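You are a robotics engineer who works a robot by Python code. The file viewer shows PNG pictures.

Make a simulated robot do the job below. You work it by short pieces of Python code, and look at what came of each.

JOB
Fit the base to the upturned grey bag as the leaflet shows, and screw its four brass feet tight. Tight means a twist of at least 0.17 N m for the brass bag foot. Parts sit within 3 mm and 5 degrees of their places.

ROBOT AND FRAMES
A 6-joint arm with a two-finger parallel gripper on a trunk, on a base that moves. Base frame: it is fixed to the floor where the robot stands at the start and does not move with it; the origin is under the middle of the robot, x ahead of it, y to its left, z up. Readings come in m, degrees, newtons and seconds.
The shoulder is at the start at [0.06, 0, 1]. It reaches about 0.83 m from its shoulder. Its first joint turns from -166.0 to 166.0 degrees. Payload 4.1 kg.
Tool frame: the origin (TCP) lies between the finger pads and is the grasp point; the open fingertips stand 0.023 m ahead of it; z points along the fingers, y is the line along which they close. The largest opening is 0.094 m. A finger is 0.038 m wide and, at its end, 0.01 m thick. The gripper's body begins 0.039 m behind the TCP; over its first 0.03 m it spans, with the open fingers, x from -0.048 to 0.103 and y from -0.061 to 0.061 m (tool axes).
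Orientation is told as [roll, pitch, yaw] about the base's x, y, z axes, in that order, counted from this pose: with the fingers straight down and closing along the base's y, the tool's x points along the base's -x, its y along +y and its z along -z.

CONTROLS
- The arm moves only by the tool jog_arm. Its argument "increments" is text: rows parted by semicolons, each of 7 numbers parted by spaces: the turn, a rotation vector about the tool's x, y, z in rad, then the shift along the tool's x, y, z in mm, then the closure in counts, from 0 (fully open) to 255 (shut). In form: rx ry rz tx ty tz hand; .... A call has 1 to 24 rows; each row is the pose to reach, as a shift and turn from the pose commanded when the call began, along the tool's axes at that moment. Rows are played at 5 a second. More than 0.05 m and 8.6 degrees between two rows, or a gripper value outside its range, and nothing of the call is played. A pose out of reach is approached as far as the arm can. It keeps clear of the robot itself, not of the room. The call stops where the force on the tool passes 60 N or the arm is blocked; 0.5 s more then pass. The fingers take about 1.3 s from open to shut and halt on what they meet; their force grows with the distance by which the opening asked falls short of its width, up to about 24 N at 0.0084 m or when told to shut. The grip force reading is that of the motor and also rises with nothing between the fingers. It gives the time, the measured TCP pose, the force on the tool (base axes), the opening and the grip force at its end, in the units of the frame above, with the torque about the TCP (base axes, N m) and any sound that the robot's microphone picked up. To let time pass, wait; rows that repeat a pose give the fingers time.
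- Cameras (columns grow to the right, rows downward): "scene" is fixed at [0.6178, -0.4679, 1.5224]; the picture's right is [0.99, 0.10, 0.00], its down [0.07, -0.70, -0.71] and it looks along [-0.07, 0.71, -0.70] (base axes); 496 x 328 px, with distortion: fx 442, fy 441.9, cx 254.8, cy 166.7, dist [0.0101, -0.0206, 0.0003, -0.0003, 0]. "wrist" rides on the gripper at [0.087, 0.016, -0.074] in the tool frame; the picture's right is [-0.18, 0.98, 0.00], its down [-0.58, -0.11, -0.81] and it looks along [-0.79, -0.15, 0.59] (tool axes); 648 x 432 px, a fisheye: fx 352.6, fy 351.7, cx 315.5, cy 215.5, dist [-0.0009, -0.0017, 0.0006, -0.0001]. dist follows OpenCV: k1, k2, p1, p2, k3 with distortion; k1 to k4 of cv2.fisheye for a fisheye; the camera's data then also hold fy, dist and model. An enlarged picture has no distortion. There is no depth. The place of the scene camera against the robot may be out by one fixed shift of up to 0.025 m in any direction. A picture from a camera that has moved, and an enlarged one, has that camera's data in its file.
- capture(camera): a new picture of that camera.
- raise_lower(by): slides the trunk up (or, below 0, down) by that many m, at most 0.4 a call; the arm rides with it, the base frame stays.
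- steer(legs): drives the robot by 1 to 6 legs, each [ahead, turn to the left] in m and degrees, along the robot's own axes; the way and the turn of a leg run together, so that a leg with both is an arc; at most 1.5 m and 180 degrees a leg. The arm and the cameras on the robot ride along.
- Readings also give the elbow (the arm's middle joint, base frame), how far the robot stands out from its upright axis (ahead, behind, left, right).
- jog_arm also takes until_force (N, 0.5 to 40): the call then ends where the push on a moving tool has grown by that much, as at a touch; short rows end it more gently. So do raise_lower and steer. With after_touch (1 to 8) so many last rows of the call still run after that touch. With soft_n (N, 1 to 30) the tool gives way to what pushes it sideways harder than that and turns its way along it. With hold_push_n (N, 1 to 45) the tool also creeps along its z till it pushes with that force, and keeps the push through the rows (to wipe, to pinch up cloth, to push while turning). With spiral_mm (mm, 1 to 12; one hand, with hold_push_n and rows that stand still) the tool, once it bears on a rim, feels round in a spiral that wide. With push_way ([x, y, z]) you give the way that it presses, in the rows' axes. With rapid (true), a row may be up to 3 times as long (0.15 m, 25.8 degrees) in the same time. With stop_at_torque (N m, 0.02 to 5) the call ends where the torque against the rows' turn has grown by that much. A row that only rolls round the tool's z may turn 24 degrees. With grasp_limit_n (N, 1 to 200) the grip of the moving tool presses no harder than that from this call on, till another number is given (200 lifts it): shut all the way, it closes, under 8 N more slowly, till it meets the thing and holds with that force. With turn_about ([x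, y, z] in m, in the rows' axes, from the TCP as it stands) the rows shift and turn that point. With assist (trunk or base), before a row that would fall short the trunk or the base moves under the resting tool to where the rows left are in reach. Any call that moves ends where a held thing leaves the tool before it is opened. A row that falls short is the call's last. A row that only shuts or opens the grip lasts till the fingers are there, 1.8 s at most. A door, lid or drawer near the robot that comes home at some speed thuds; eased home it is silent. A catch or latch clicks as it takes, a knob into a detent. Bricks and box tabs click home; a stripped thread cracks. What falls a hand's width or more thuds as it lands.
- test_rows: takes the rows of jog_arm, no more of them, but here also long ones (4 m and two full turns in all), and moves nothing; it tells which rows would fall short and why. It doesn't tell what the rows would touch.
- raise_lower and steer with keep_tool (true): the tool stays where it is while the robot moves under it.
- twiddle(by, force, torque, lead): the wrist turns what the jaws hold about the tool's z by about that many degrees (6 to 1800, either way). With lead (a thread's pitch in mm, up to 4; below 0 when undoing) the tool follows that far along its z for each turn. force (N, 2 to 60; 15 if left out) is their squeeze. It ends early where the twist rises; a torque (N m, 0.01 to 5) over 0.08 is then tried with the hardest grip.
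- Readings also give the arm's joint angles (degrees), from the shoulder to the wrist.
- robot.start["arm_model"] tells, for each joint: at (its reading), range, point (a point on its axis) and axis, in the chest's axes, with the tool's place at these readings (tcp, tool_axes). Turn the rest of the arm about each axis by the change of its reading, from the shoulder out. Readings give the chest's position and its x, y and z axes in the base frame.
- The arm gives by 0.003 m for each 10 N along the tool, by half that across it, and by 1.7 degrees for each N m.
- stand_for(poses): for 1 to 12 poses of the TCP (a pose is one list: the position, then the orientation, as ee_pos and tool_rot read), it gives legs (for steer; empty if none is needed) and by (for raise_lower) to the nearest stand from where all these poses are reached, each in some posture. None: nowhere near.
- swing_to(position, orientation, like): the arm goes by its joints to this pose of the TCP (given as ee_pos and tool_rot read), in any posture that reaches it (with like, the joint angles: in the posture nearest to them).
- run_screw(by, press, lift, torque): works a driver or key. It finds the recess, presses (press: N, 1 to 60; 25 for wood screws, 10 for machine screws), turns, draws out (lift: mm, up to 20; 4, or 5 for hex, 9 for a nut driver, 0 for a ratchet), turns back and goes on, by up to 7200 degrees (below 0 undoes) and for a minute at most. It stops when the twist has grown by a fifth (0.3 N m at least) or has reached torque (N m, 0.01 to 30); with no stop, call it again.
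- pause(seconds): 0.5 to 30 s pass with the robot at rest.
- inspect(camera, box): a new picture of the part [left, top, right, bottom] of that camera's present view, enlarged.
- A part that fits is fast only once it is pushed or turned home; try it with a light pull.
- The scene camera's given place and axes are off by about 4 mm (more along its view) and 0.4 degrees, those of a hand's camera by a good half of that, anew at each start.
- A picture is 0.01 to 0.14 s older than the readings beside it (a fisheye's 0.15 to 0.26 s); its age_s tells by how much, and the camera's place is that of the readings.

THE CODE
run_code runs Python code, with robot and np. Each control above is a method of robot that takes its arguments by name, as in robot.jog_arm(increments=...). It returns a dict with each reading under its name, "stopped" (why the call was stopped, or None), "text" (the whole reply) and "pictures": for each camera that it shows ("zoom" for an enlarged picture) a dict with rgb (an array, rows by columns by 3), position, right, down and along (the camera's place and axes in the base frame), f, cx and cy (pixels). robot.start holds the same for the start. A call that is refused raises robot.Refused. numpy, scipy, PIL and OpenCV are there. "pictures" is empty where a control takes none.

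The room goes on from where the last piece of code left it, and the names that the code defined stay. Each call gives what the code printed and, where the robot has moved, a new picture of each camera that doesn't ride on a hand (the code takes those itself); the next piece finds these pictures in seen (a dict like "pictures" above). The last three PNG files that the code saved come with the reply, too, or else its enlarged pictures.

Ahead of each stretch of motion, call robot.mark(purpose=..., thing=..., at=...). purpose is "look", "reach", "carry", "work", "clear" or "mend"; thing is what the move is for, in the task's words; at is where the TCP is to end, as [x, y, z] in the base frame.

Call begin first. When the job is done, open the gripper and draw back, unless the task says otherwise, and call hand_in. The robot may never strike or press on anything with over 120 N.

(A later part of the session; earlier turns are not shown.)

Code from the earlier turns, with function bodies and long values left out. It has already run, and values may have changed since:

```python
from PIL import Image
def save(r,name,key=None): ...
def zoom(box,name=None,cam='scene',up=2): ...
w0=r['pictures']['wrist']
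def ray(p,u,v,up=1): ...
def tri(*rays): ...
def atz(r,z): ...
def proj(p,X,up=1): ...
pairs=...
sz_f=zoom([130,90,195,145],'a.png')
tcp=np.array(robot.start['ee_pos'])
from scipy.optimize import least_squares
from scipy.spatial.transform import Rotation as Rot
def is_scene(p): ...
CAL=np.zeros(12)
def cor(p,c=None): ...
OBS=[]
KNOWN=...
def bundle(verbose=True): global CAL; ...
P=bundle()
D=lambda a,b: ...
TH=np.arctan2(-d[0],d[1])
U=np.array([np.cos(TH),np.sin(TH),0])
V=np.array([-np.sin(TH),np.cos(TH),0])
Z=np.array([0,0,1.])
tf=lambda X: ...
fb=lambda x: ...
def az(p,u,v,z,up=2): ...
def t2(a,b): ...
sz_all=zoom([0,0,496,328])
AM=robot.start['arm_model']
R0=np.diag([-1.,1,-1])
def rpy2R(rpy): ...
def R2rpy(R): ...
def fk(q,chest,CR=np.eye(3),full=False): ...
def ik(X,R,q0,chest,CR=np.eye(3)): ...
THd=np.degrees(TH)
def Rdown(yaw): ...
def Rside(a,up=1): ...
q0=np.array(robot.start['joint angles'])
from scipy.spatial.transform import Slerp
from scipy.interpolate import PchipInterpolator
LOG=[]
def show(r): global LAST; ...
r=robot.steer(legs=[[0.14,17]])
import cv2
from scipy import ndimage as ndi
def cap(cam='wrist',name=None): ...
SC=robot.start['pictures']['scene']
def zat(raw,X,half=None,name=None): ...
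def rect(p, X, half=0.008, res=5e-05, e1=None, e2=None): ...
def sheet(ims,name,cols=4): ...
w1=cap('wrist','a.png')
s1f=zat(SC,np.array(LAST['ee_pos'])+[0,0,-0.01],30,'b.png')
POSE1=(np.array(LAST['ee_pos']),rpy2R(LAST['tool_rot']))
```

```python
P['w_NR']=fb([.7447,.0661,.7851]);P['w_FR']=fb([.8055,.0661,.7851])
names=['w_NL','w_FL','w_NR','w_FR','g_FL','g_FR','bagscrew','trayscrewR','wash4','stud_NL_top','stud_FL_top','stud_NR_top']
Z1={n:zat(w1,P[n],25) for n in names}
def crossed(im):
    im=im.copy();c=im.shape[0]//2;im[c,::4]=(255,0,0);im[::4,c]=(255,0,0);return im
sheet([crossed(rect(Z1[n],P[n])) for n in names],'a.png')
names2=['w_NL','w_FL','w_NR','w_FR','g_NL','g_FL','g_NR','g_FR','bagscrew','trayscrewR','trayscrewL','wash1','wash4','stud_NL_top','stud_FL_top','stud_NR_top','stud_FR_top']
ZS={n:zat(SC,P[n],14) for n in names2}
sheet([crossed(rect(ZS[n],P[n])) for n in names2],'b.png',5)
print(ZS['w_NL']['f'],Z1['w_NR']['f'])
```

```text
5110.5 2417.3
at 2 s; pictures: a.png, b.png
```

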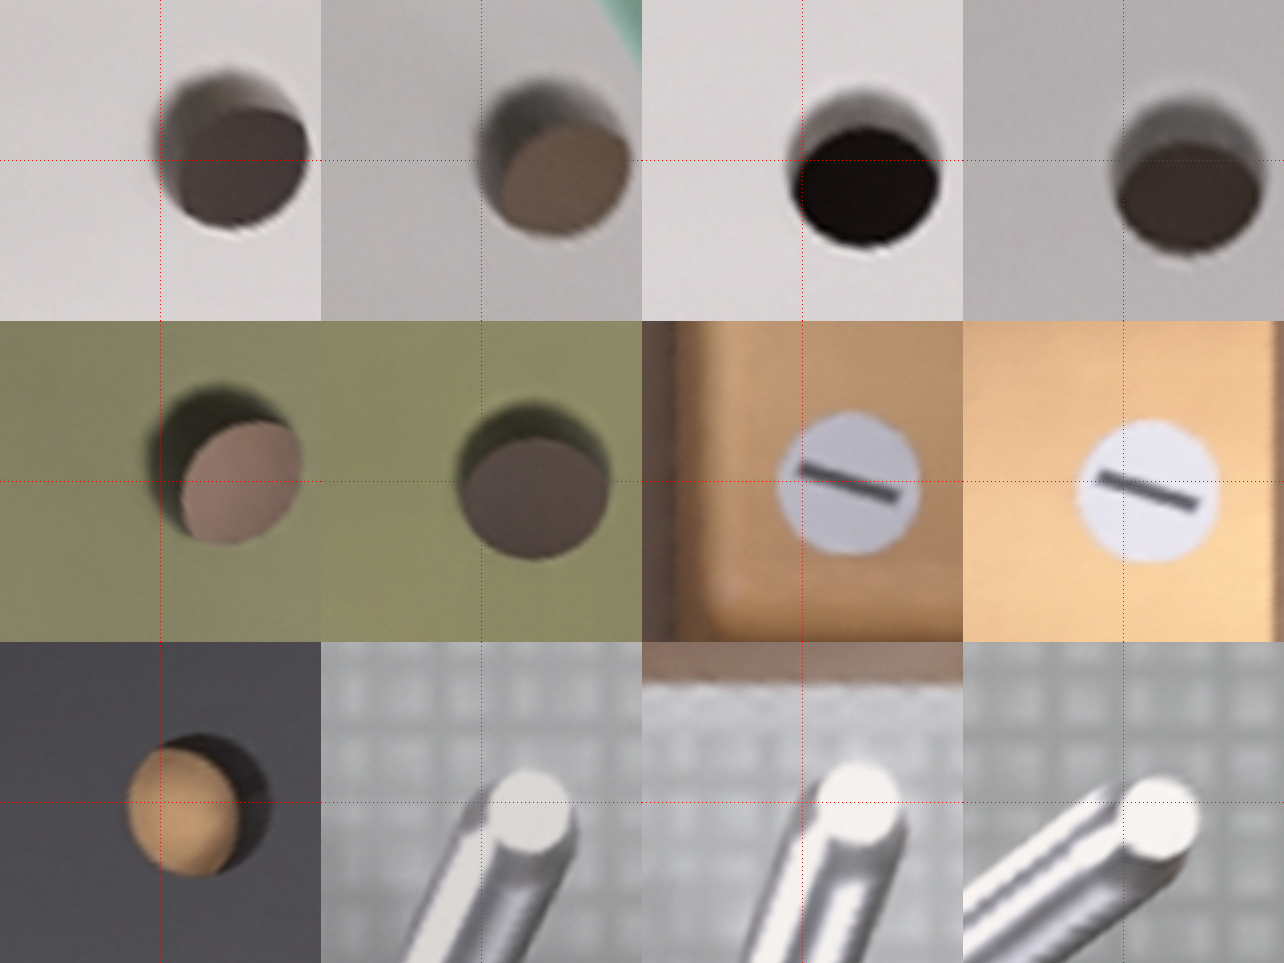

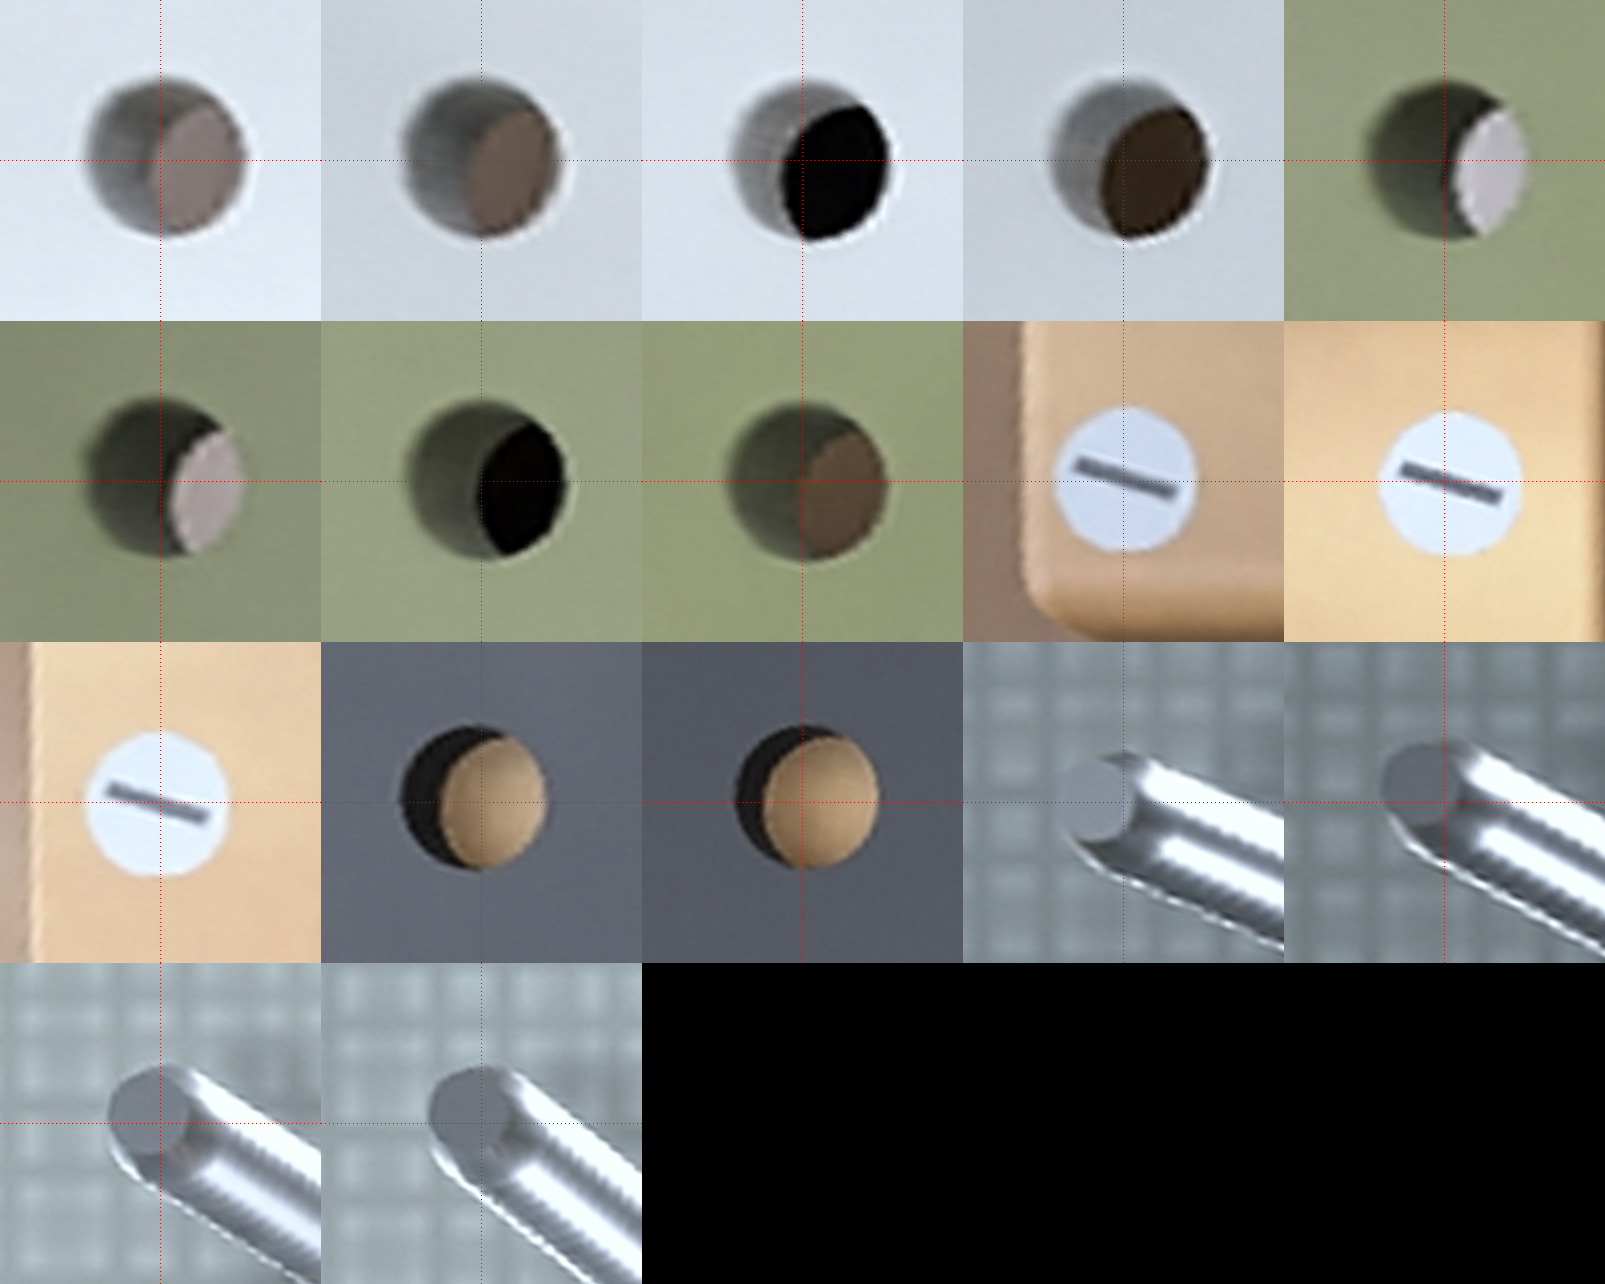

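```python
from scipy.signal import fftconvolve
def findcirc(p,X,rad,search=0.005,res=0.00005,e1=None,e2=None,rtol=0.04,sig=2.5):
    e1=-V if e1 is None else e1;e2=-U if e2 is None else e2
    half=round((rad+search)/res)*res
    im=rect(p,X,half,res,e1,e2);f=np.log(im.astype(float)+25)
    gx=ndi.gaussian_filter(f,(sig,sig,0),order=(0,1,0));gy=ndi.gaussian_filter(f,(sig,sig,0),order=(1,0,0))
    g2=((gx+1j*gy)**2).sum(2);m=np.abs(g2)+1e-12;g=g2/m*np.tanh(np.sqrt(m)/0.02)*m**0.12
    best=None
    for rr in rad/res*np.linspace(1-rtol,1+rtol,9):
        n=int(rr+4);a,b=np.meshgrid(np.arange(-n,n+1),np.arange(-n,n+1));K=np.exp(-(np.hypot(a,b)-rr)**2/2)*np.exp(-2j*np.arctan2(b,a))/rr
        S=fftconvolve(g,K,'same').real;c=im.shape[0]//2;k=int(search/res);Sm=S[c-k:c+k+1,c-k:c+k+1];i,j=np.unravel_index(Sm.argmax(),Sm.shape)
        if best is None or Sm[i,j]>best[0]: best=(Sm[i,j],i+c-k,j+c-k,rr)
    s,i,j,rr=best;Xc=X+(j*res-half)*e1+(i*res-half)*e2
    vis=im.copy()
    for t in np.linspace(0,2*np.pi,40): cv2.circle(vis,(int(round(j+rr*np.cos(t))),int(round(i+rr*np.sin(t)))),1,(255,0,0),-1)
    return dict(X=Xc,uv=proj(cor(p),Xc),r=rr*res,score=s,vis=cv2.resize(vis,(260,260),interpolation=cv2.INTER_AREA),pic=p)
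def radof(n): return 0.004 if n[:2] in('w_','g_') else 0.002 if n.startswith('stud') else 0.0036
def addobs(n,p,search=0.005,sig=0.00008):
    f=findcirc(p,P[n],radof(n),search)
    D=P[n]-p['position'];s=sig*p['f']/(D@p['along'])
    OBS.append((n,p,f['uv'][0],f['uv'][1],1,s));return f['vis']
OBS=[o for o in OBS if o[0][:2] in('gc','wc')]
vis=[]
for n in names2: vis.append(addobs(n,ZS[n],0.002))
for n in names: vis.append(addobs(n,Z1[n]))
for n in names2:
    if n in pairs: vis.append(addobs(n,pairs[n][1][0],0.002,0.00015))
sheet(vis,'a.png',8)
def vkey(p): return tuple(np.round(p['position'],4))
TOOLOBS=[('s1',(tcp,rpy2R([0,-0.05,0])),sz_f,323,236,2),('s2',(tcp,rpy2R([0,-0.05,0])),sz_f,494,245,2),('s1',POSE1,s1f,516,302,2),('s2',POSE1,s1f,652,287,2)]
LEVEL=[['stud_NL_top','stud_FL_top','stud_NR_top','stud_FR_top'],['g_NL','g_FL','g_NR','g_FR','gc_NL','gc_FL','gc_NR'],['w_NL','w_FL','w_NR','w_FR','wc_NL','wc_FL'],['trayscrewL','trayscrewR'],['wash1','wash4']]
VIEWC={}
def cor(p,c=None,vc=None):
    c=CAL if c is None else c;vc=VIEWC if vc is None else vc
    q=dict(p);R=np.stack([p['right'],p['down'],p['along']],1)
    Uu,S,Vt=np.linalg.svd(R);R=Uu@Vt
    if is_scene(p): q['position']=p['position']+c[:3];R2=R@Rot.from_rotvec(c[3:6]).as_matrix()
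    else:
        e=vc.get(vkey(p),np.zeros(6))
        q['position']=p['position']+R@c[6:9]+e[:3];R2=Rot.from_rotvec(e[3:]).as_matrix()@R@Rot.from_rotvec(c[9:12]).as_matrix()
    q['right'],q['down'],q['along']=R2.T
    return q
def bundle(verbose=True):
    global CAL,VIEWC,SCREW
    names=sorted({o[0] for o in OBS});idx={n:i for i,n in enumerate(names)}
    views=list(dict.fromkeys(vkey(o[1]) for o in OBS if not is_scene(o[1])));nv=len(views);o0=15+6*nv
    def res(x):
        c=x[:12];sc=x[12:15];E=x[15:o0].reshape(-1,6);X=x[o0:].reshape(-1,3);r=[];cache={};vc=dict(zip(views,E))
        def C(p):
            k=vkey(p)
            if k not in cache: q=cor(p,c,vc);cache[k]={a:q[a] for a in('position','right','down','along')}
            return {**p,**cache[k]}
        for n,p,u,v,up,s in OBS: r+=list((proj(C(p),X[idx[n]],up)-[u,v])/s)
        for Xk,p,u,v,up,s in KNOWN: r+=list((proj(C(p),Xk,up)-[u,v])/s)
        for n,(t,R),p,u,v,up in TOOLOBS:
            Xk=t+R@(sc*[1 if n=='s1' else -1,1,1]);s=0.0004*up*p['f']/((Xk-p['position'])@p['along']);r+=list((proj(C(p),Xk,up)-[u,v])/s)
        for g in LEVEL:
            z=np.array([X[idx[n],2] for n in g if n in idx]);r+=list((z-z.mean())/0.00005)
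        r+=list(c[:3]/0.015)+list(c[3:6]/0.005)+list(c[6:9]/0.002)+list(c[9:12]/0.003)+list((E[:,:3]/0.0004).ravel())+list((E[:,3:]/0.0012).ravel())+list((sc-[0.01,-0.061,-0.027])/[0.005,0.001,0.005])
        return np.array(r)
    x0=np.r_[CAL,[0.01,-0.061,-0.027],np.ravel([VIEWC.get(v,np.zeros(6)) for v in views]),np.ravel([P[n] for n in names])]
    s=least_squares(res,x0,x_scale=0.001,loss='soft_l1',f_scale=2,max_nfev=25)
    CAL=s.x[:12];SCREW=s.x[12:15];VIEWC.update(dict(zip(views,s.x[15:o0].reshape(-1,6))));X=s.x[o0:].reshape(-1,3)
    sd=np.sqrt(np.diag(np.linalg.inv(s.jac.T@s.jac)))
    P.update({n:X[idx[n]] for n in names})
    print('cal',CAL*1e3,'\nsd',sd[:12]*1e3,'rms',np.sqrt(np.mean(s.fun**2)),'screw',SCREW)
    for v in views: print('view',np.array(v),(VIEWC[v]*1e3).round(2))
    if verbose:
        for n in names: print(n,(tf(P[n])*1e3).round(2),(sd[o0+3*idx[n]:o0+3+3*idx[n]]*1e3).round(1),[round(float(np.hypot(*s.fun[2*i:2*i+2])),1) for i,o in enumerate(OBS) if o[0]==n])
import time;t0=time.time();bundle();print(time.time()-t0)
print(D('w_NL','w_NR'),D('w_NL','w_FL'),D('wc_NL','wc_FL'),D('gc_NL','gc_FL'))
```

```text
cal [-12.1679   0.8846 -12.771   -8.6515   1.9927   4.5429   1.6281  -1.6565  -0.0433  -1.0087   2.0473   0.2487] 
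sd [1.3645 1.74   1.5823 0.5986 1.8001 1.5763 1.3385 1.1679 0.7423 1.3807 1.7882 1.5029] rms 0.5302955066437521 screw [ 0.01   -0.0618 -0.0319]
view [0.3385 0.0702 1.1828] [ 0.49 -0.62 -0.63  0.37 -0.38 -1.14]
view [0.4459 0.1853 1.1817] [-0.86  0.47  0.54 -0.22  0.12  1.47]
bagscrew [658.01 -16.82 770.65] [0.7 1.5 1.6] [0.2, 0.3, 0.4]
g_FL [661.38 246.24 788.08] [1.  1.9 1.6] [0.2, 0.3, 0.9]
g_FR [661.2   65.51 788.09] [0.7 1.6 1.6] [0.2, 0.2, 0.3]
g_NL [601.12 246.3  788.09] [0.9 1.9 1.6] [0.1, 0.3]
g_NR [600.99  65.58 788.09] [0.7 1.5 1.6] [0.4, 0.9]
gc_FL [682.24 272.08 788.09] [1.1 2.  1.6] [0.4, 0.3]
gc_NL [580.6  272.06 788.09] [1.  1.9 1.6] [0.5, 0.3]
gc_NR [580.09  39.64 788.09] [0.7 1.5 1.6] [0.5, 0.7]
stud_FL_top [751.4  -55.01 882.79] [0.8 1.5 1.4] [0.2, 0.4, 0.4]
stud_FR_top [ 751.33 -235.72  882.79] [0.9 1.4 1.4] [0.2, 0.4]
stud_NL_top [691.14 -54.97 882.79] [0.7 1.4 1.4] [0.2, 0.2, 1.0]
stud_NR_top [ 691.01 -235.64  882.77] [0.8 1.4 1.4] [0.7, 0.7, 0.9]
trayscrewL [578.69 -46.88 764.6 ] [0.6 1.4 1.7] [0.2, 0.2]
trayscrewR [ 578.53 -243.59  764.59] [0.7 1.3 1.7] [0.3, 0.1, 0.4]
w_FL [801.92 246.1  787.08] [1.1 2.1 1.6] [0.8, 0.4, 0.7]
w_FR [801.72  65.43 787.08] [1.  1.7 1.6] [0.5, 0.5]
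w_NL [741.67 246.15 787.07] [1.  2.  1.6] [0.7, 0.5, 0.4]
w_NR [741.53  65.44 787.08] [0.9 1.7 1.6] [0.6, 0.6]
wash1 [600.84 -69.85 776.66] [0.6 1.4 1.6] [0.4, 0.8]
wash4 [ 598.16 -220.79  776.66] [0.7 1.3 1.6] [0.2, 0.5, 1.3]
wc_FL [818.19 266.37 787.08] [1.2 2.2 1.6] [0.6, 0.4]
wc_NL [725.96 266.06 787.08] [1.1 2.1 1.6] [0.2, 0.1]
1.5577929019927979
180.7 60.3 92.2 101.6
at 2 s; pictures: none, as the robot has not moved
```

```python
CMD=[np.array(LAST['ee_pos']),rpy2R(LAST['tool_rot']),0]
def cnt(w): return int(round(np.clip(255*(1-w/0.094),0,255)))
def rows_for(seq):
    out=[]
    for X,R,g in seq:
        rv=Rot.from_matrix(CMD[1].T@R).as_rotvec();t=CMD[1].T@(X-CMD[0])*1000
        out.append('%.5f %.5f %.5f %.3f %.3f %.3f %d'%(*rv,*t,round(g)))
    return '; '.join(out)
def plan(wps,v=0.04,w=7.5,nmin=2):
    # wps: (X,R,g); smooth curve through them, eased at both ends
    W=[tuple(CMD)]
    for X,R,g in wps: W.append((W[-1][0] if X is None else np.array(X),W[-1][1] if R is None else R,W[-1][2] if g is None else g))
    s=[0]
    for a,b in zip(W,W[1:]): s.append(s[-1]+max(np.linalg.norm(a[0]-b[0])/v,np.degrees(Rot.from_matrix(a[1].T@b[1]).magnitude())/w,0.3))
    fx=PchipInterpolator(s,[tf(a[0]) for a in W]);fr=Slerp(s,Rot.from_matrix([a[1] for a in W]))
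    n=max(nmin,int(np.ceil(s[-1]))+1)
    while True:
        sp=np.minimum(1,np.minimum(np.arange(1,n+1),np.arange(n,0,-1))/2.2);ss=np.minimum(np.cumsum(sp)/sp.sum()*s[-1],s[-1])
        seq=[(fb(fx(t)),fr(t).as_matrix(),W[min(len(W)-1,int(np.searchsorted(s,t-1e-9)))][2]) for t in ss]
        pr=[tuple(CMD)]+seq
        if all(np.linalg.norm(a[0]-b[0])<min(0.049,v*1.15) and np.degrees(Rot.from_matrix(a[1].T@b[1]).magnitude())<min(8.4,w*1.12) for a,b in zip(pr,seq)): return seq
        n+=1
def play(seq,**kw):
    for i in range(0,len(seq),24):
        part=seq[i:i+24];r=robot.jog_arm(increments=rows_for(part),**kw)
        err=np.array(r['ee_pos'])-part[-1][0]
        if r['stopped'] or np.linalg.norm(err)>0.004:
            show(r);print(r['text']);CMD[:]=[np.array(r['ee_pos']),rpy2R(r['tool_rot']),part[-1][2]];return r
        CMD[:]=list(part[-1])
    show(r);print('   read-cmd',(tf(err)*1e3).round(2),np.degrees(tf(Rot.from_matrix(rpy2R(r['tool_rot'])@CMD[1].T).as_rotvec())).round(2),[l for l in r['text'].split('\n') if l.split(':')[0] not in robot.start])
    return r
def go(wps,v=0.04,w=7.5,nmin=2,**kw): return play(plan(wps,v,w,nmin),**kw)
Wc=np.mean([P[n] for n in('w_NL','w_FL','w_NR','w_FR')],0);print(tf(Wc))
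tgt=Wc+Z*(0.023+0.03)
seq=plan([(Wc+Z*0.13-U*0.02-V*0.01,Rdown(-85),0),(tgt,Rdown(-90),0)]);print(len(seq))
print(robot.test_rows(increments=rows_for(seq))['text'])
```

```text
[0.7717 0.1558 0.7871]
15
every row is in reach
at 2 s; pictures: scene
```

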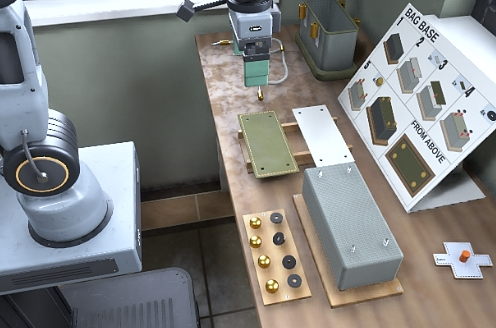

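```python
tgt=Wc+Z*(0.023+0.010)
robot.mark(purpose='reach',thing='white base stiffener',at=list(Wc+Z*0.019))
r=go([(Wc+Z*0.13-U*0.02-V*0.01,Rdown(-85),0),(tgt,Rdown(-90),0)])
w2=cap('wrist','a.png');POSE2=(np.array(r['ee_pos']),rpy2R(r['tool_rot']))
s2=zat(SC,Wc+Z*0.02,35,'b.png')
```

```text
t 5.0 stop None | uvz [772.  155.5 818.9] rot [-0.4, -0.2, -72.4] F [-0.6  0.3  0.5] M [-0.   -0.01  0.  ] w 0.0938 gf 0.1 q [-18.0, 59.6, 0.0, 59.2, -0.1, 61.5, 107.1]
   read-cmd [ 0.33 -0.26 -1.18] [-0.2   0.4   0.21] ["joints allow a turn about the tool's z of: [60.0, -280.0]"]
at 5 s; pictures: scene, a.png, b.png
```

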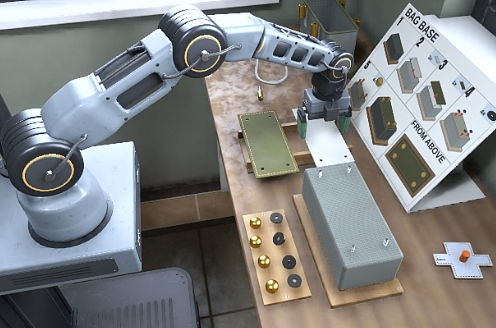

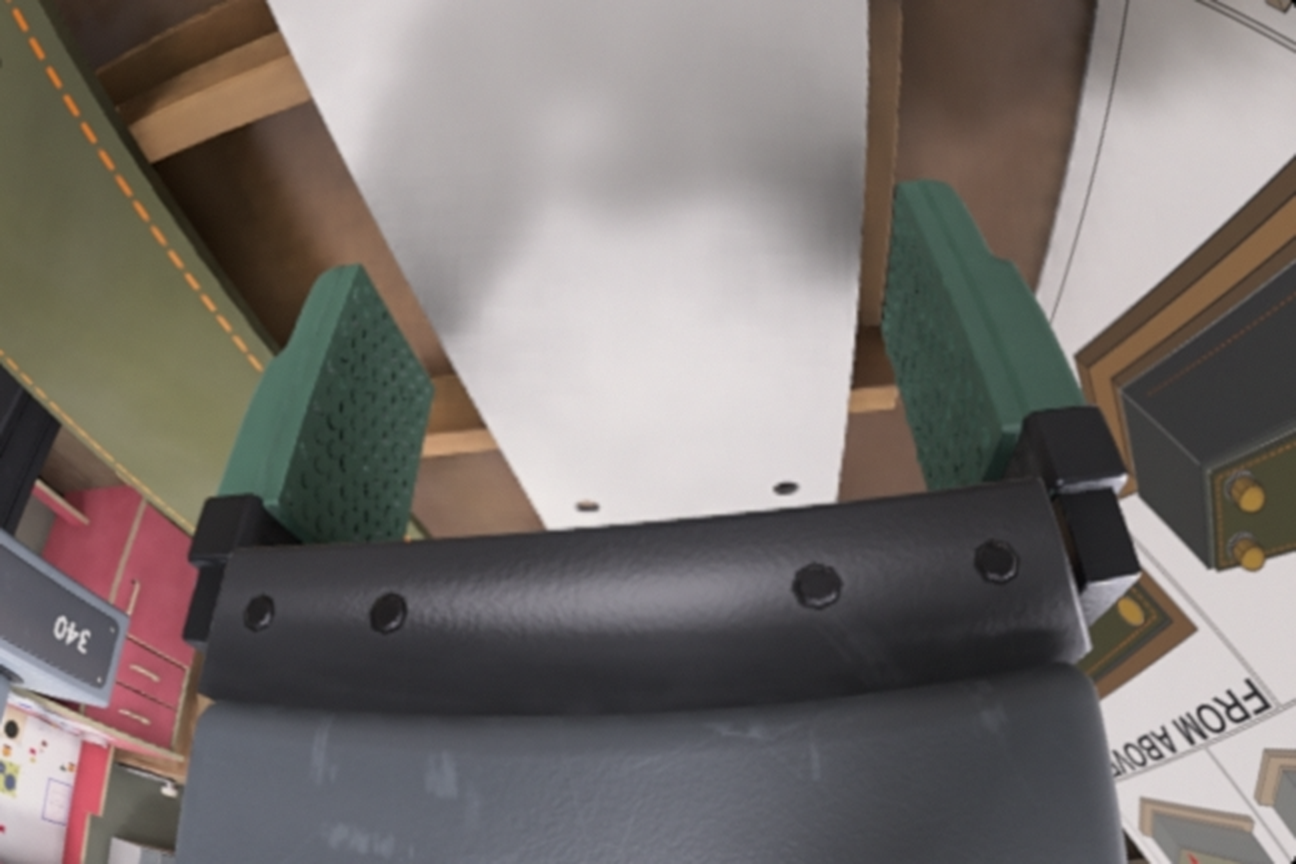

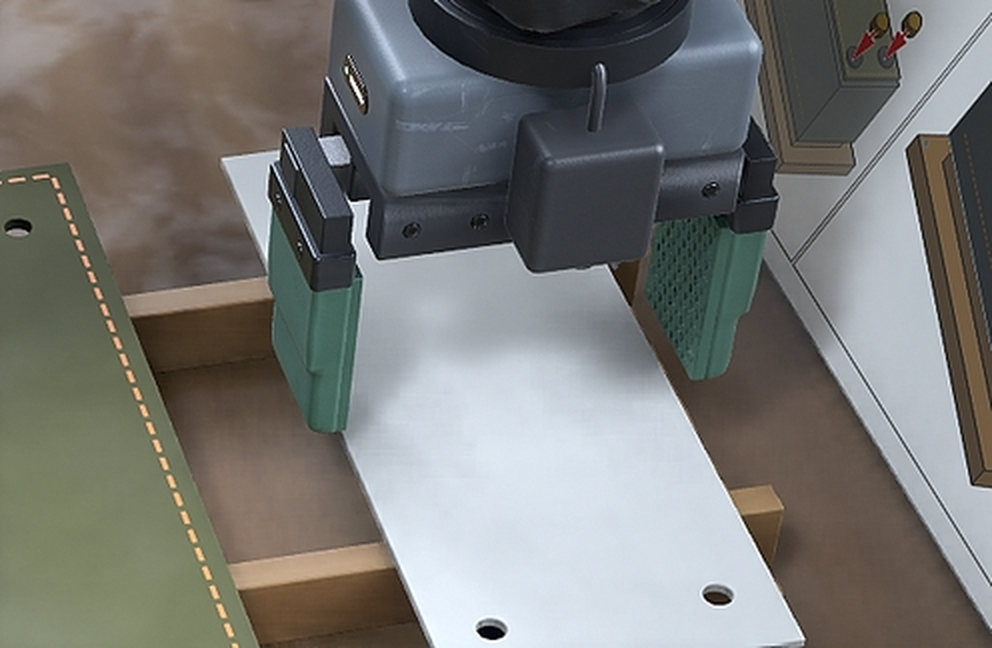

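```python
def toolpt(pose,x): return pose[0]+np.asarray(x)*1e-3@pose[1].T
def overlay(p,polys,name=None,up=2,cols=None):
    im=cv2.resize(np.ascontiguousarray(p['rgb']),None,fx=up,fy=up,interpolation=cv2.INTER_CUBIC);q=cor(p)
    for k,pl in enumerate(polys):
        uv=proj(q,np.array(pl),up);cv2.polylines(im,[(uv*16).astype(np.int32)],False,(cols[k] if cols else (255,0,0)),1,cv2.LINE_AA,4)
    if name: Image.fromarray(im).save(name)
    return im
def pads(pose,w):
    return [toolpt(pose,[[19,s*w/2,-23],[19,s*w/2,23],[-19,s*w/2,23],[-19,s*w/2,-23]]) for s in(-1,1)]
wedges=[[Wc+s*0.0461*U+t*V for t in(-0.11,0.05)] for s in(-1,1)]
fL=zat(w2,toolpt(POSE2,[0,-47,20]),55);fR=zat(w2,toolpt(POSE2,[0,47,20]),55)
sheet([overlay(f,pads(POSE2,93.8)+wedges,up=1) for f in(fL,fR)]+[fL['rgb'],fR['rgb']],'a.png',2)
overlay(s2,pads(POSE2,93.8)+wedges,'b.png',3)
Z2={n:zat(w2,P[n],25) for n in('w_NR','w_FR')}
sheet([crossed(rect(Z2[n],P[n],0.012,0.00006)) for n in Z2],'c.png')
hs=[zoom([u-25,v-25,u+25,v+25],None,'wrist') for u,v in[(129,306),(194,305),(409,293),(498,281)]]
```

```text
at 5 s; pictures: a.png, b.png, c.png
```

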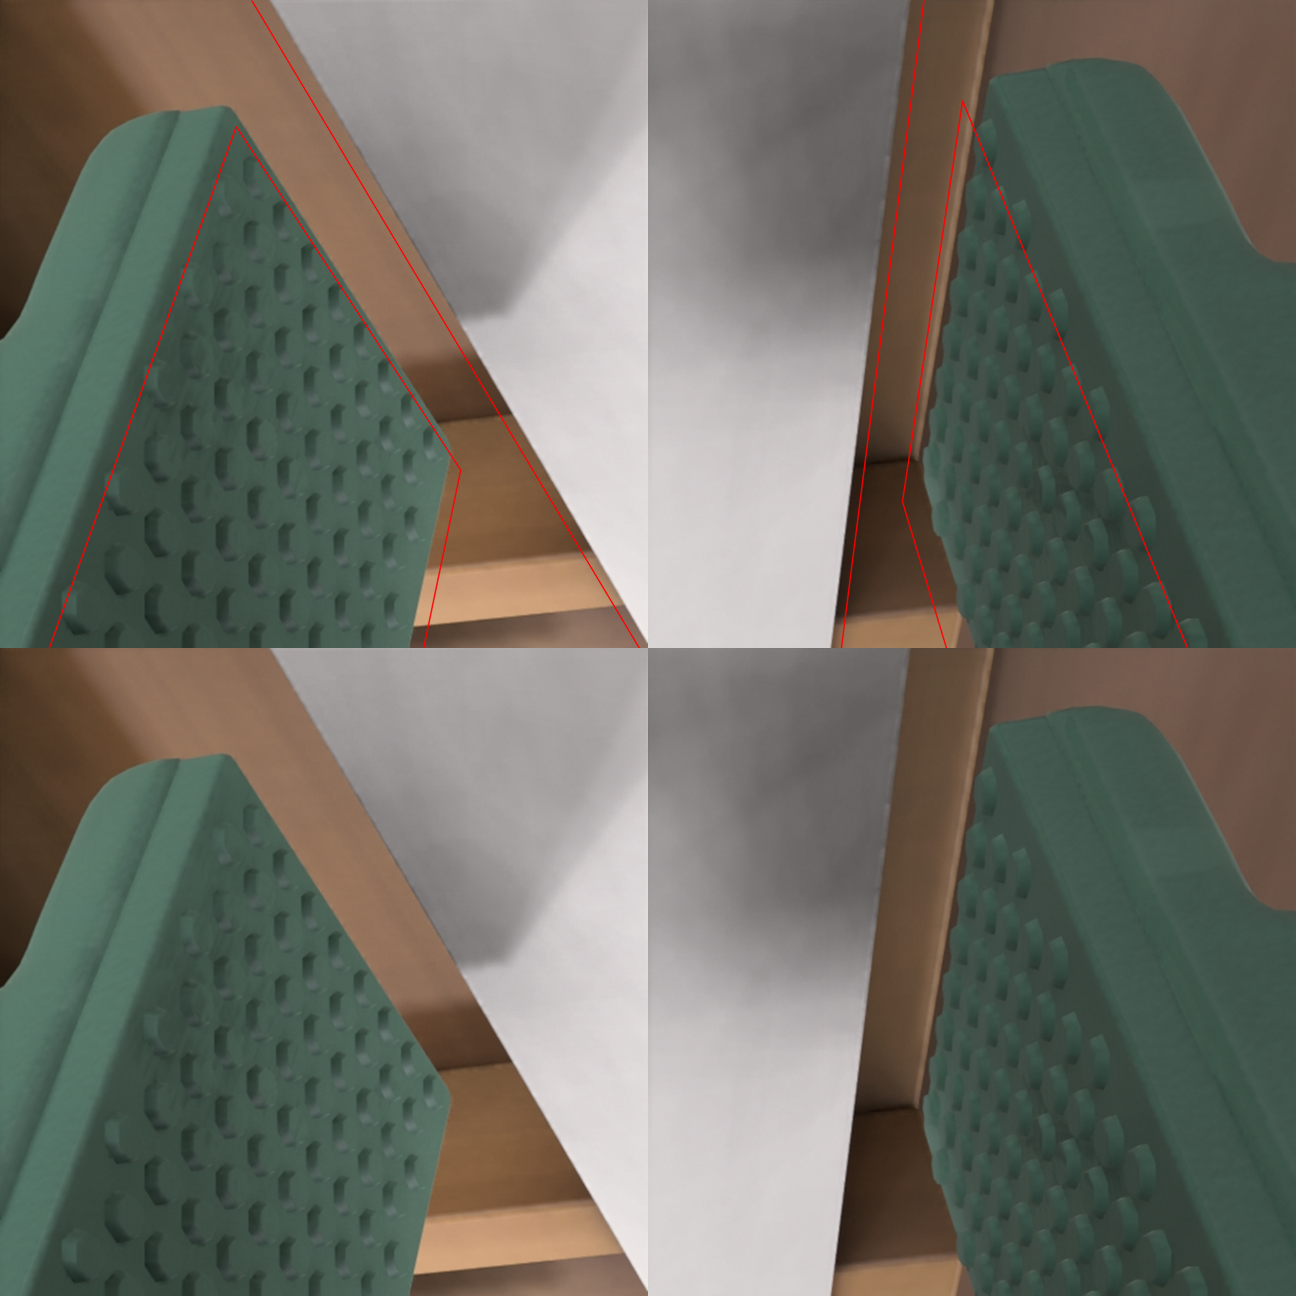

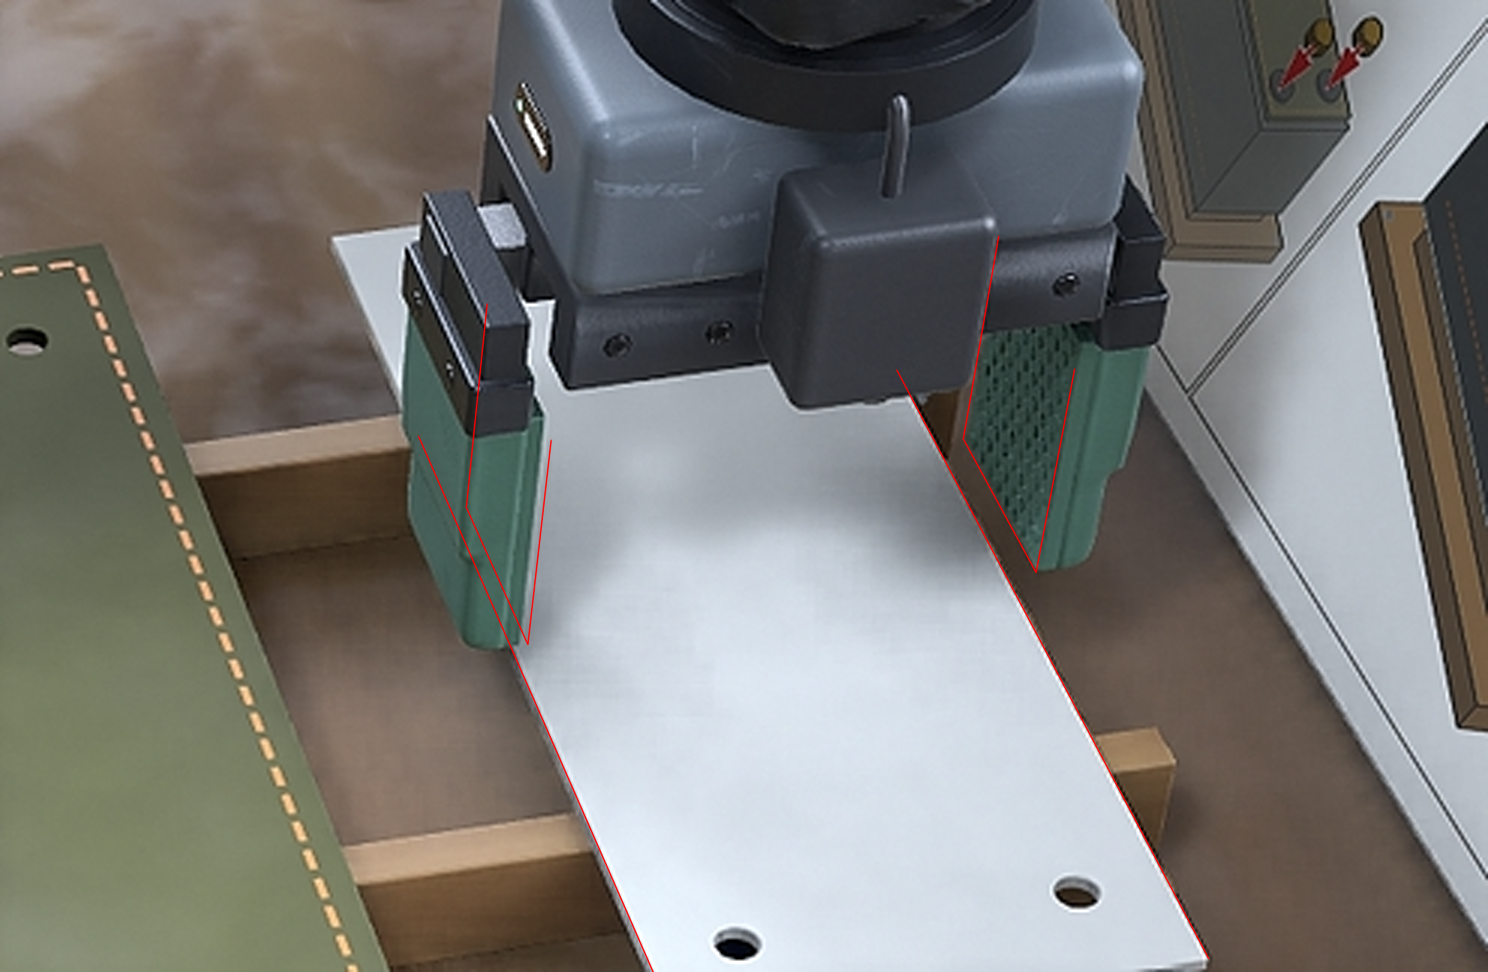

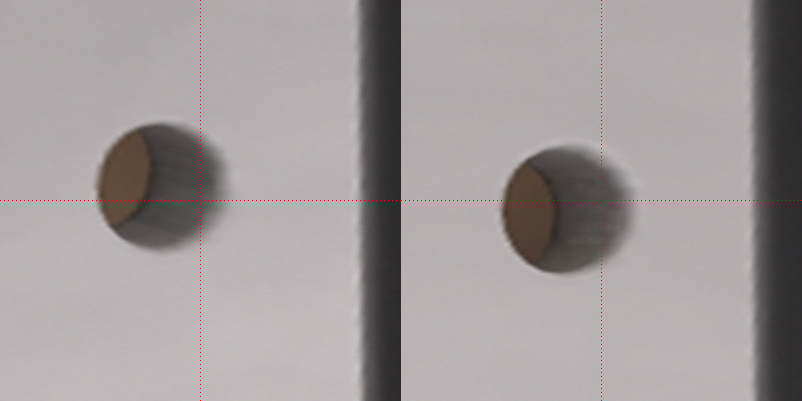

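```python
vis=[addobs(n,Z2[n]) for n in Z2]
# housing screws in wrist view
ey,ez=POSE2[1][:,1],POSE2[1][:,2]
HS=[]
for p,(u,v) in zip(hs,[(129,306),(194,305),(409,293),(498,281)]):
    o,d=ray(cor(w2),u,v);n=POSE2[1][:,0];X=o+d*((POSE2[0]-o)@n+0.024)/(d@n)
    f=findcirc(p,X,0.0022,0.002,0.00003,ey,-ez,0.2);vis.append(f['vis']);HS.append(f);print((f['X']-POSE2[0])@POSE2[1]*1e3,f['r'])
s2h=zat(SC,toolpt(POSE2,[-24,0,-48]),22);SS=[]
for (u,v) in [(411,230),(479,221),(711,188)]:
    o,d=ray(cor(s2),u,v,2);n=POSE2[1][:,0];X=o+d*((POSE2[0]-o)@n-0.024)/(d@n)
    f=findcirc(s2h,X,0.0022,0.002,0.00005,ey,ez,0.2);vis.append(f['vis']);SS.append(f);print((f['X']-POSE2[0])@POSE2[1]*1e3,f['r'])
sheet(vis,'a.png',5)
def edgept(p,X,n,half=0.003):
    t=np.linspace(-half,half,241);uv=proj(cor(p),X+t[:,None]*n)
    pr=np.stack([ndi.map_coordinates(ndi.gaussian_filter(p['rgb'][...,c].astype(float),1),[uv[:,1],uv[:,0]],order=1,mode='nearest') for c in range(3)],1)
    g=np.linalg.norm(ndi.gaussian_filter1d(pr,3,axis=0,order=1),axis=1);i=g.argmax();return t[i],uv[i]
EDG=[]
for f,s in((fL,-1),(fR,1)):
    for t in(-0.03,-0.015,0,0.01):
        dt,uv=edgept(f,Wc+s*0.0455*U+t*V,U,0.0015);EDG.append((f,s,uv));print(s,t,round(45.5*s+dt*1e3,2))
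```

```text
[ 24.     -42.1995 -45.7426] 0.0025300000000000006
[ 24.     -23.3299 -45.8483] 0.0025300000000000006
[ 24.      22.5015 -46.022 ] 0.0025300000000000006
[ 24.      41.3157 -46.1096] 0.0025300000000000006
[-24.     -38.9713 -46.0178] 0.0024200000000000003
[-24.     -21.1801 -46.079 ] 0.0024200000000000003
[-24.      39.9743 -45.9933] 0.0024200000000000003
-1 -0.03 -44.88
-1 -0.015 -44.88
-1 0 -44.9
-1 0.01 -44.75
1 -0.03 45.1
1 -0.015 45.11
1 0 45.12
1 0.01 45.12
at 5 s; pictures: a.png
```

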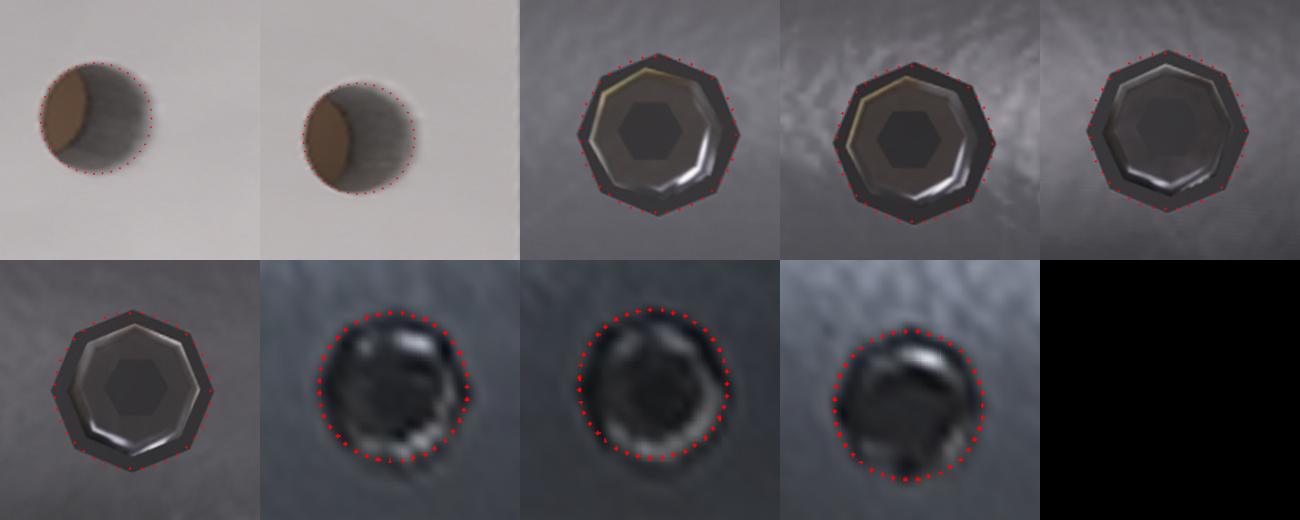

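```python
def camR(p):
    R=np.stack([p['right'],p['down'],p['along']],1);a,_,b=np.linalg.svd(R);return a@b
POSE0=(np.array(robot.start['ee_pos']),rpy2R(robot.start['tool_rot']))
Ms=[]
for p,po in((w0,POSE0),(w1,POSE1),(w2,POSE2)):
    M=po[1].T@camR(p);t=po[1].T@(p['position']-po[0]);Ms.append((t,M));print(t*1e3,Rot.from_matrix(M).as_euler('xyz',degrees=True))
MT=np.mean([m[0] for m in Ms],0);MR=Rot.from_matrix([m[1] for m in Ms]).mean().as_matrix()
def toolpose(p,vc=None):
    vc=VIEWC if vc is None else vc;e=vc.get(vkey(p),np.zeros(6))
    R=Rot.from_rotvec(e[3:]).as_matrix()@camR(p)@MR.T;return (p['position']+e[:3]-R@MT,R)
# G: carrier screw x,y,z ; housing screw x,y1,y2,z ; pad half gap, half width, tip z ; white half width
G0=np.array([10,-61.5,-32, 24,39.5,21.7,-46, 47.6,18.8,22.9, 46.]);GS=np.array([3,1,3, 3,3,3,3, .4,.3,.3, 2]);G=G0.copy()
TO=[(lambda g:g[:3],w0,sz_f,323,236,2,.15),(lambda g:g[:3]*[-1,1,1],w0,sz_f,494,245,2,.15),(lambda g:g[:3],w1,s1f,516,302,2,.15),(lambda g:g[:3]*[-1,1,1],w1,s1f,652,287,2,.15)]
for f,(i,s) in zip(HS,[(4,-1),(5,-1),(5,1),(4,1)]): TO.append((lambda g,i=i,s=s:[g[3],s*g[i],g[6]],w2,f['pic'],*f['uv'],1,.05))
for f,(i,s) in zip(SS,[(4,-1),(5,-1),(4,1)]): TO.append((lambda g,i=i,s=s:[-g[3],s*g[i],g[6]],w2,f['pic'],*f['uv'],1,.1))
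for p,sx,sy,u,v in[(fL,1,-1,230,104),(fL,-1,-1,453,447),(fR,1,1,341,77),(fR,-1,1,274,472)]: TO.append((lambda g,sx=sx,sy=sy:[sx*g[8],sy*g[7],g[9]],w2,p,u,v,1,.25))
TO.append((lambda g:[-g[8],g[7],g[9]],w0,sz_f,815,77,2,.5));TO.append((lambda g:[g[8],g[7],g[9]],w1,s1f,343,253,2,.5));TO.append((lambda g:[-g[8],g[7],g[9]],w2,s2,693,380,2,.5))
def bundle(verbose=True):
    global CAL,VIEWC,G
    names=sorted({o[0] for o in OBS});idx={n:i for i,n in enumerate(names)};ng=len(G0)
    views=list(dict.fromkeys([vkey(o[1]) for o in OBS if not is_scene(o[1])]+[vkey(o[1]) for o in TO]));nv=len(views);o1=12+ng;o0=o1+6*nv
    def res(x):
        c=x[:12];g=x[12:o1]*1e3;E=x[o1:o0].reshape(-1,6);X=x[o0:].reshape(-1,3);r=[];cache={};tc={};vc=dict(zip(views,E))
        def C(p):
            k=vkey(p)
            if k not in cache: q=cor(p,c,vc);cache[k]={a:q[a] for a in('position','right','down','along')}
            return {**p,**cache[k]}
        for n,p,u,v,up,s in OBS: r+=list((proj(C(p),X[idx[n]],up)-[u,v])/s)
        for fn,wv,p,u,v,up,sg in TO:
            k=vkey(wv)
            if k not in tc: tc[k]=toolpose(wv,vc)
            Xk=toolpt(tc[k],fn(g));s=sg*1e-3*up*p['f']/((Xk-p['position'])@p['along']);r+=list((proj(C(p),Xk,up)-[u,v])/s)
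        h=[X[idx[n]] for n in('w_NL','w_FL','w_NR','w_FR')];c0=np.mean(h,0);vv=h[0]+h[1]-h[2]-h[3];vv/=np.linalg.norm(vv);uu=np.cross(vv,Z)
        for p,s,uv in EDG: r.append(((atz(ray(C(p),*uv),c0[2]-0.0002)-c0)@uu*1e3-s*g[10])/0.1)
        r.append(((X[idx['wc_FL']]-X[idx['wc_NL']])@uu*1e3/2-g[10])/0.15)
        for gp in LEVEL:
            z=np.array([X[idx[n],2] for n in gp if n in idx]);r+=list((z-z.mean())/0.00005)
        r+=list(c[:3]/0.015)+list(c[3:6]/0.005)+list(c[6:9]/0.002)+list(c[9:12]/0.003)+list((E[:,:3]/0.0004).ravel())+list((E[:,3:]/0.0012).ravel())+list((g-G0)/GS)
        return np.array(r)
    x0=np.r_[CAL,G*1e-3,np.ravel([VIEWC.get(v,np.zeros(6)) for v in views]),np.ravel([P[n] for n in names])]
    s=least_squares(res,x0,x_scale=0.001,loss='soft_l1',f_scale=2,max_nfev=30)
    CAL=s.x[:12];G=s.x[12:o1]*1e3;VIEWC.update(dict(zip(views,s.x[o1:o0].reshape(-1,6))));X=s.x[o0:].reshape(-1,3)
    sd=np.sqrt(np.diag(np.linalg.inv(s.jac.T@s.jac)))
    P.update({n:X[idx[n]] for n in names})
    print('cal',(CAL*1e3).round(2),'\nsd',(sd[:12]*1e3).round(2),'rms',np.sqrt(np.mean(s.fun**2)),'\nG',G.round(2))
    print('tool res',np.hypot(*s.fun[2*len(OBS):2*len(OBS)+2*len(TO)].reshape(-1,2).T).round(1))
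    for v in views: print('view',np.array(v),(tf(VIEWC[v][:3])*1e3).round(2),(tf(VIEWC[v][3:])*1e3).round(2))
    if verbose:
        for n in names: print(n,(tf(P[n])*1e3).round(2),(sd[o0+3*idx[n]:o0+3+3*idx[n]]*1e3).round(1),[round(float(np.hypot(*s.fun[2*i:2*i+2])),1) for i,o in enumerate(OBS) if o[0]==n])
bundle()
Wc=np.mean([P[n] for n in('w_NL','w_FL','w_NR','w_FR')],0);tp=toolpose(w2)
vv=P['w_NL']+P['w_FL']-P['w_NR']-P['w_FR'];vv/=np.linalg.norm(vv)
print('plate centre in tool',(Wc-tp[0])@tp[1]*1e3,'long axis in tool',vv@tp[1],'tip mid - plate',tf(toolpt(tp,[0,0,23])-Wc)*1e3,D('w_NL','w_NR'))
```

```text
[ 88.3721  18.3    -73.3544] [-53.6393  -0.1058 100.6103]
[ 86.0892  16.8493 -72.3   ] [-53.738   -0.0864 100.5792]
[ 88.0346  14.1667 -74.2085] [-53.6287   0.148  100.7011]
cal [-8.14 -0.91 -9.87 -8.92 -2.95  2.51 -1.36  0.91 -0.97 -0.63  5.76 -1.56] 
sd [0.97 0.98 1.04 0.57 1.02 1.09 0.13 0.33 0.4  1.29 1.1  0.7 ] rms 0.9008586488144625 
G [ 10.03 -62.34 -32.46  26.71  39.4   21.64 -49.12  48.05  18.67  22.95  45.38]
tool res [0.3 1.3 1.  0.7 0.5 0.6 0.5 1.6 0.1 0.5 4.  0.6 1.5 1.  2.1 0.6 0.9 1. ]
view [0.3385 0.0702 1.1828] [ 0.32 -0.13 -0.42] [-1.06  1.03 -0.83]
view [0.4459 0.1853 1.1817] [-1.05  1.15  0.67] [0.17 3.09 2.58]
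view [0.6776 0.4677 0.8927] [ 0.2  -0.78 -0.13] [-1.84 -3.31  0.78]
bagscrew [656.93 -18.07 772.62] [0.4 0.4 0.6] [0.4, 0.6, 0.8]
g_FL [659.06 245.18 790.13] [0.5 0.6 0.5] [0.0, 0.4, 1.0]
g_FR [659.74  64.3  790.13] [0.4 0.4 0.5] [0.3, 0.4, 1.0]
g_NL [598.78 245.05 790.14] [0.5 0.5 0.5] [0.4, 0.5]
g_NR [599.52  64.19 790.13] [0.4 0.4 0.5] [0.5, 1.0]
gc_FL [679.77 271.1  790.14] [0.6 0.7 0.5] [0.4, 0.3]
gc_NL [578.14 270.75 790.14] [0.5 0.7 0.5] [0.7, 0.3]
gc_NR [578.73  38.16 790.14] [0.5 0.5 0.5] [0.5, 0.7]
stud_FL_top [750.77 -55.86 884.68] [0.5 0.4 0.5] [0.6, 1.1, 1.1]
stud_FR_top [ 751.62 -236.74  884.69] [0.6 0.5 0.5] [0.2, 0.5]
stud_NL_top [690.55 -56.11 884.71] [0.4 0.4 0.5] [0.6, 1.1, 1.6]
stud_NR_top [ 691.31 -236.84  884.65] [0.5 0.5 0.5] [1.0, 1.7, 1.5]
trayscrewL [577.73 -48.44 766.57] [0.4 0.4 0.6] [0.2, 0.3]
trayscrewR [ 578.54 -245.35  766.57] [0.5 0.5 0.6] [0.1, 0.3, 0.9]
w_FL [799.61 245.66 788.9 ] [0.5 0.6 0.6] [1.2, 0.7, 0.5]
w_FR [799.99  64.85 788.94] [0.5 0.5 0.6] [4.4, 0.8, 4.1]
w_NL [739.4 245.5 788.9] [0.5 0.6 0.6] [0.3, 0.6, 0.3]
w_NR [740.19  64.68 788.85] [0.4 0.5 0.6] [0.9, 0.9, 2.6]
wash1 [600.02 -71.34 778.62] [0.4 0.4 0.6] [0.4, 0.8]
wash4 [ 598.09 -222.44  778.62] [0.5 0.5 0.6] [0.2, 0.6, 1.7]
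wc_FL [815.17 265.74 788.9 ] [0.6 0.8 0.6] [1.3, 1.0]
wc_NL [724.12 265.6  788.89] [0.6 0.7 0.6] [1.1, 0.7]
plate centre in tool [ 0.1758 -0.5633 30.8575] long axis in tool [ 1.      0.     -0.0052] tip mid - plate [ 0.5697 -0.1332  7.8579] 180.8
at 5 s; pictures: none, as the robot has not moved
```

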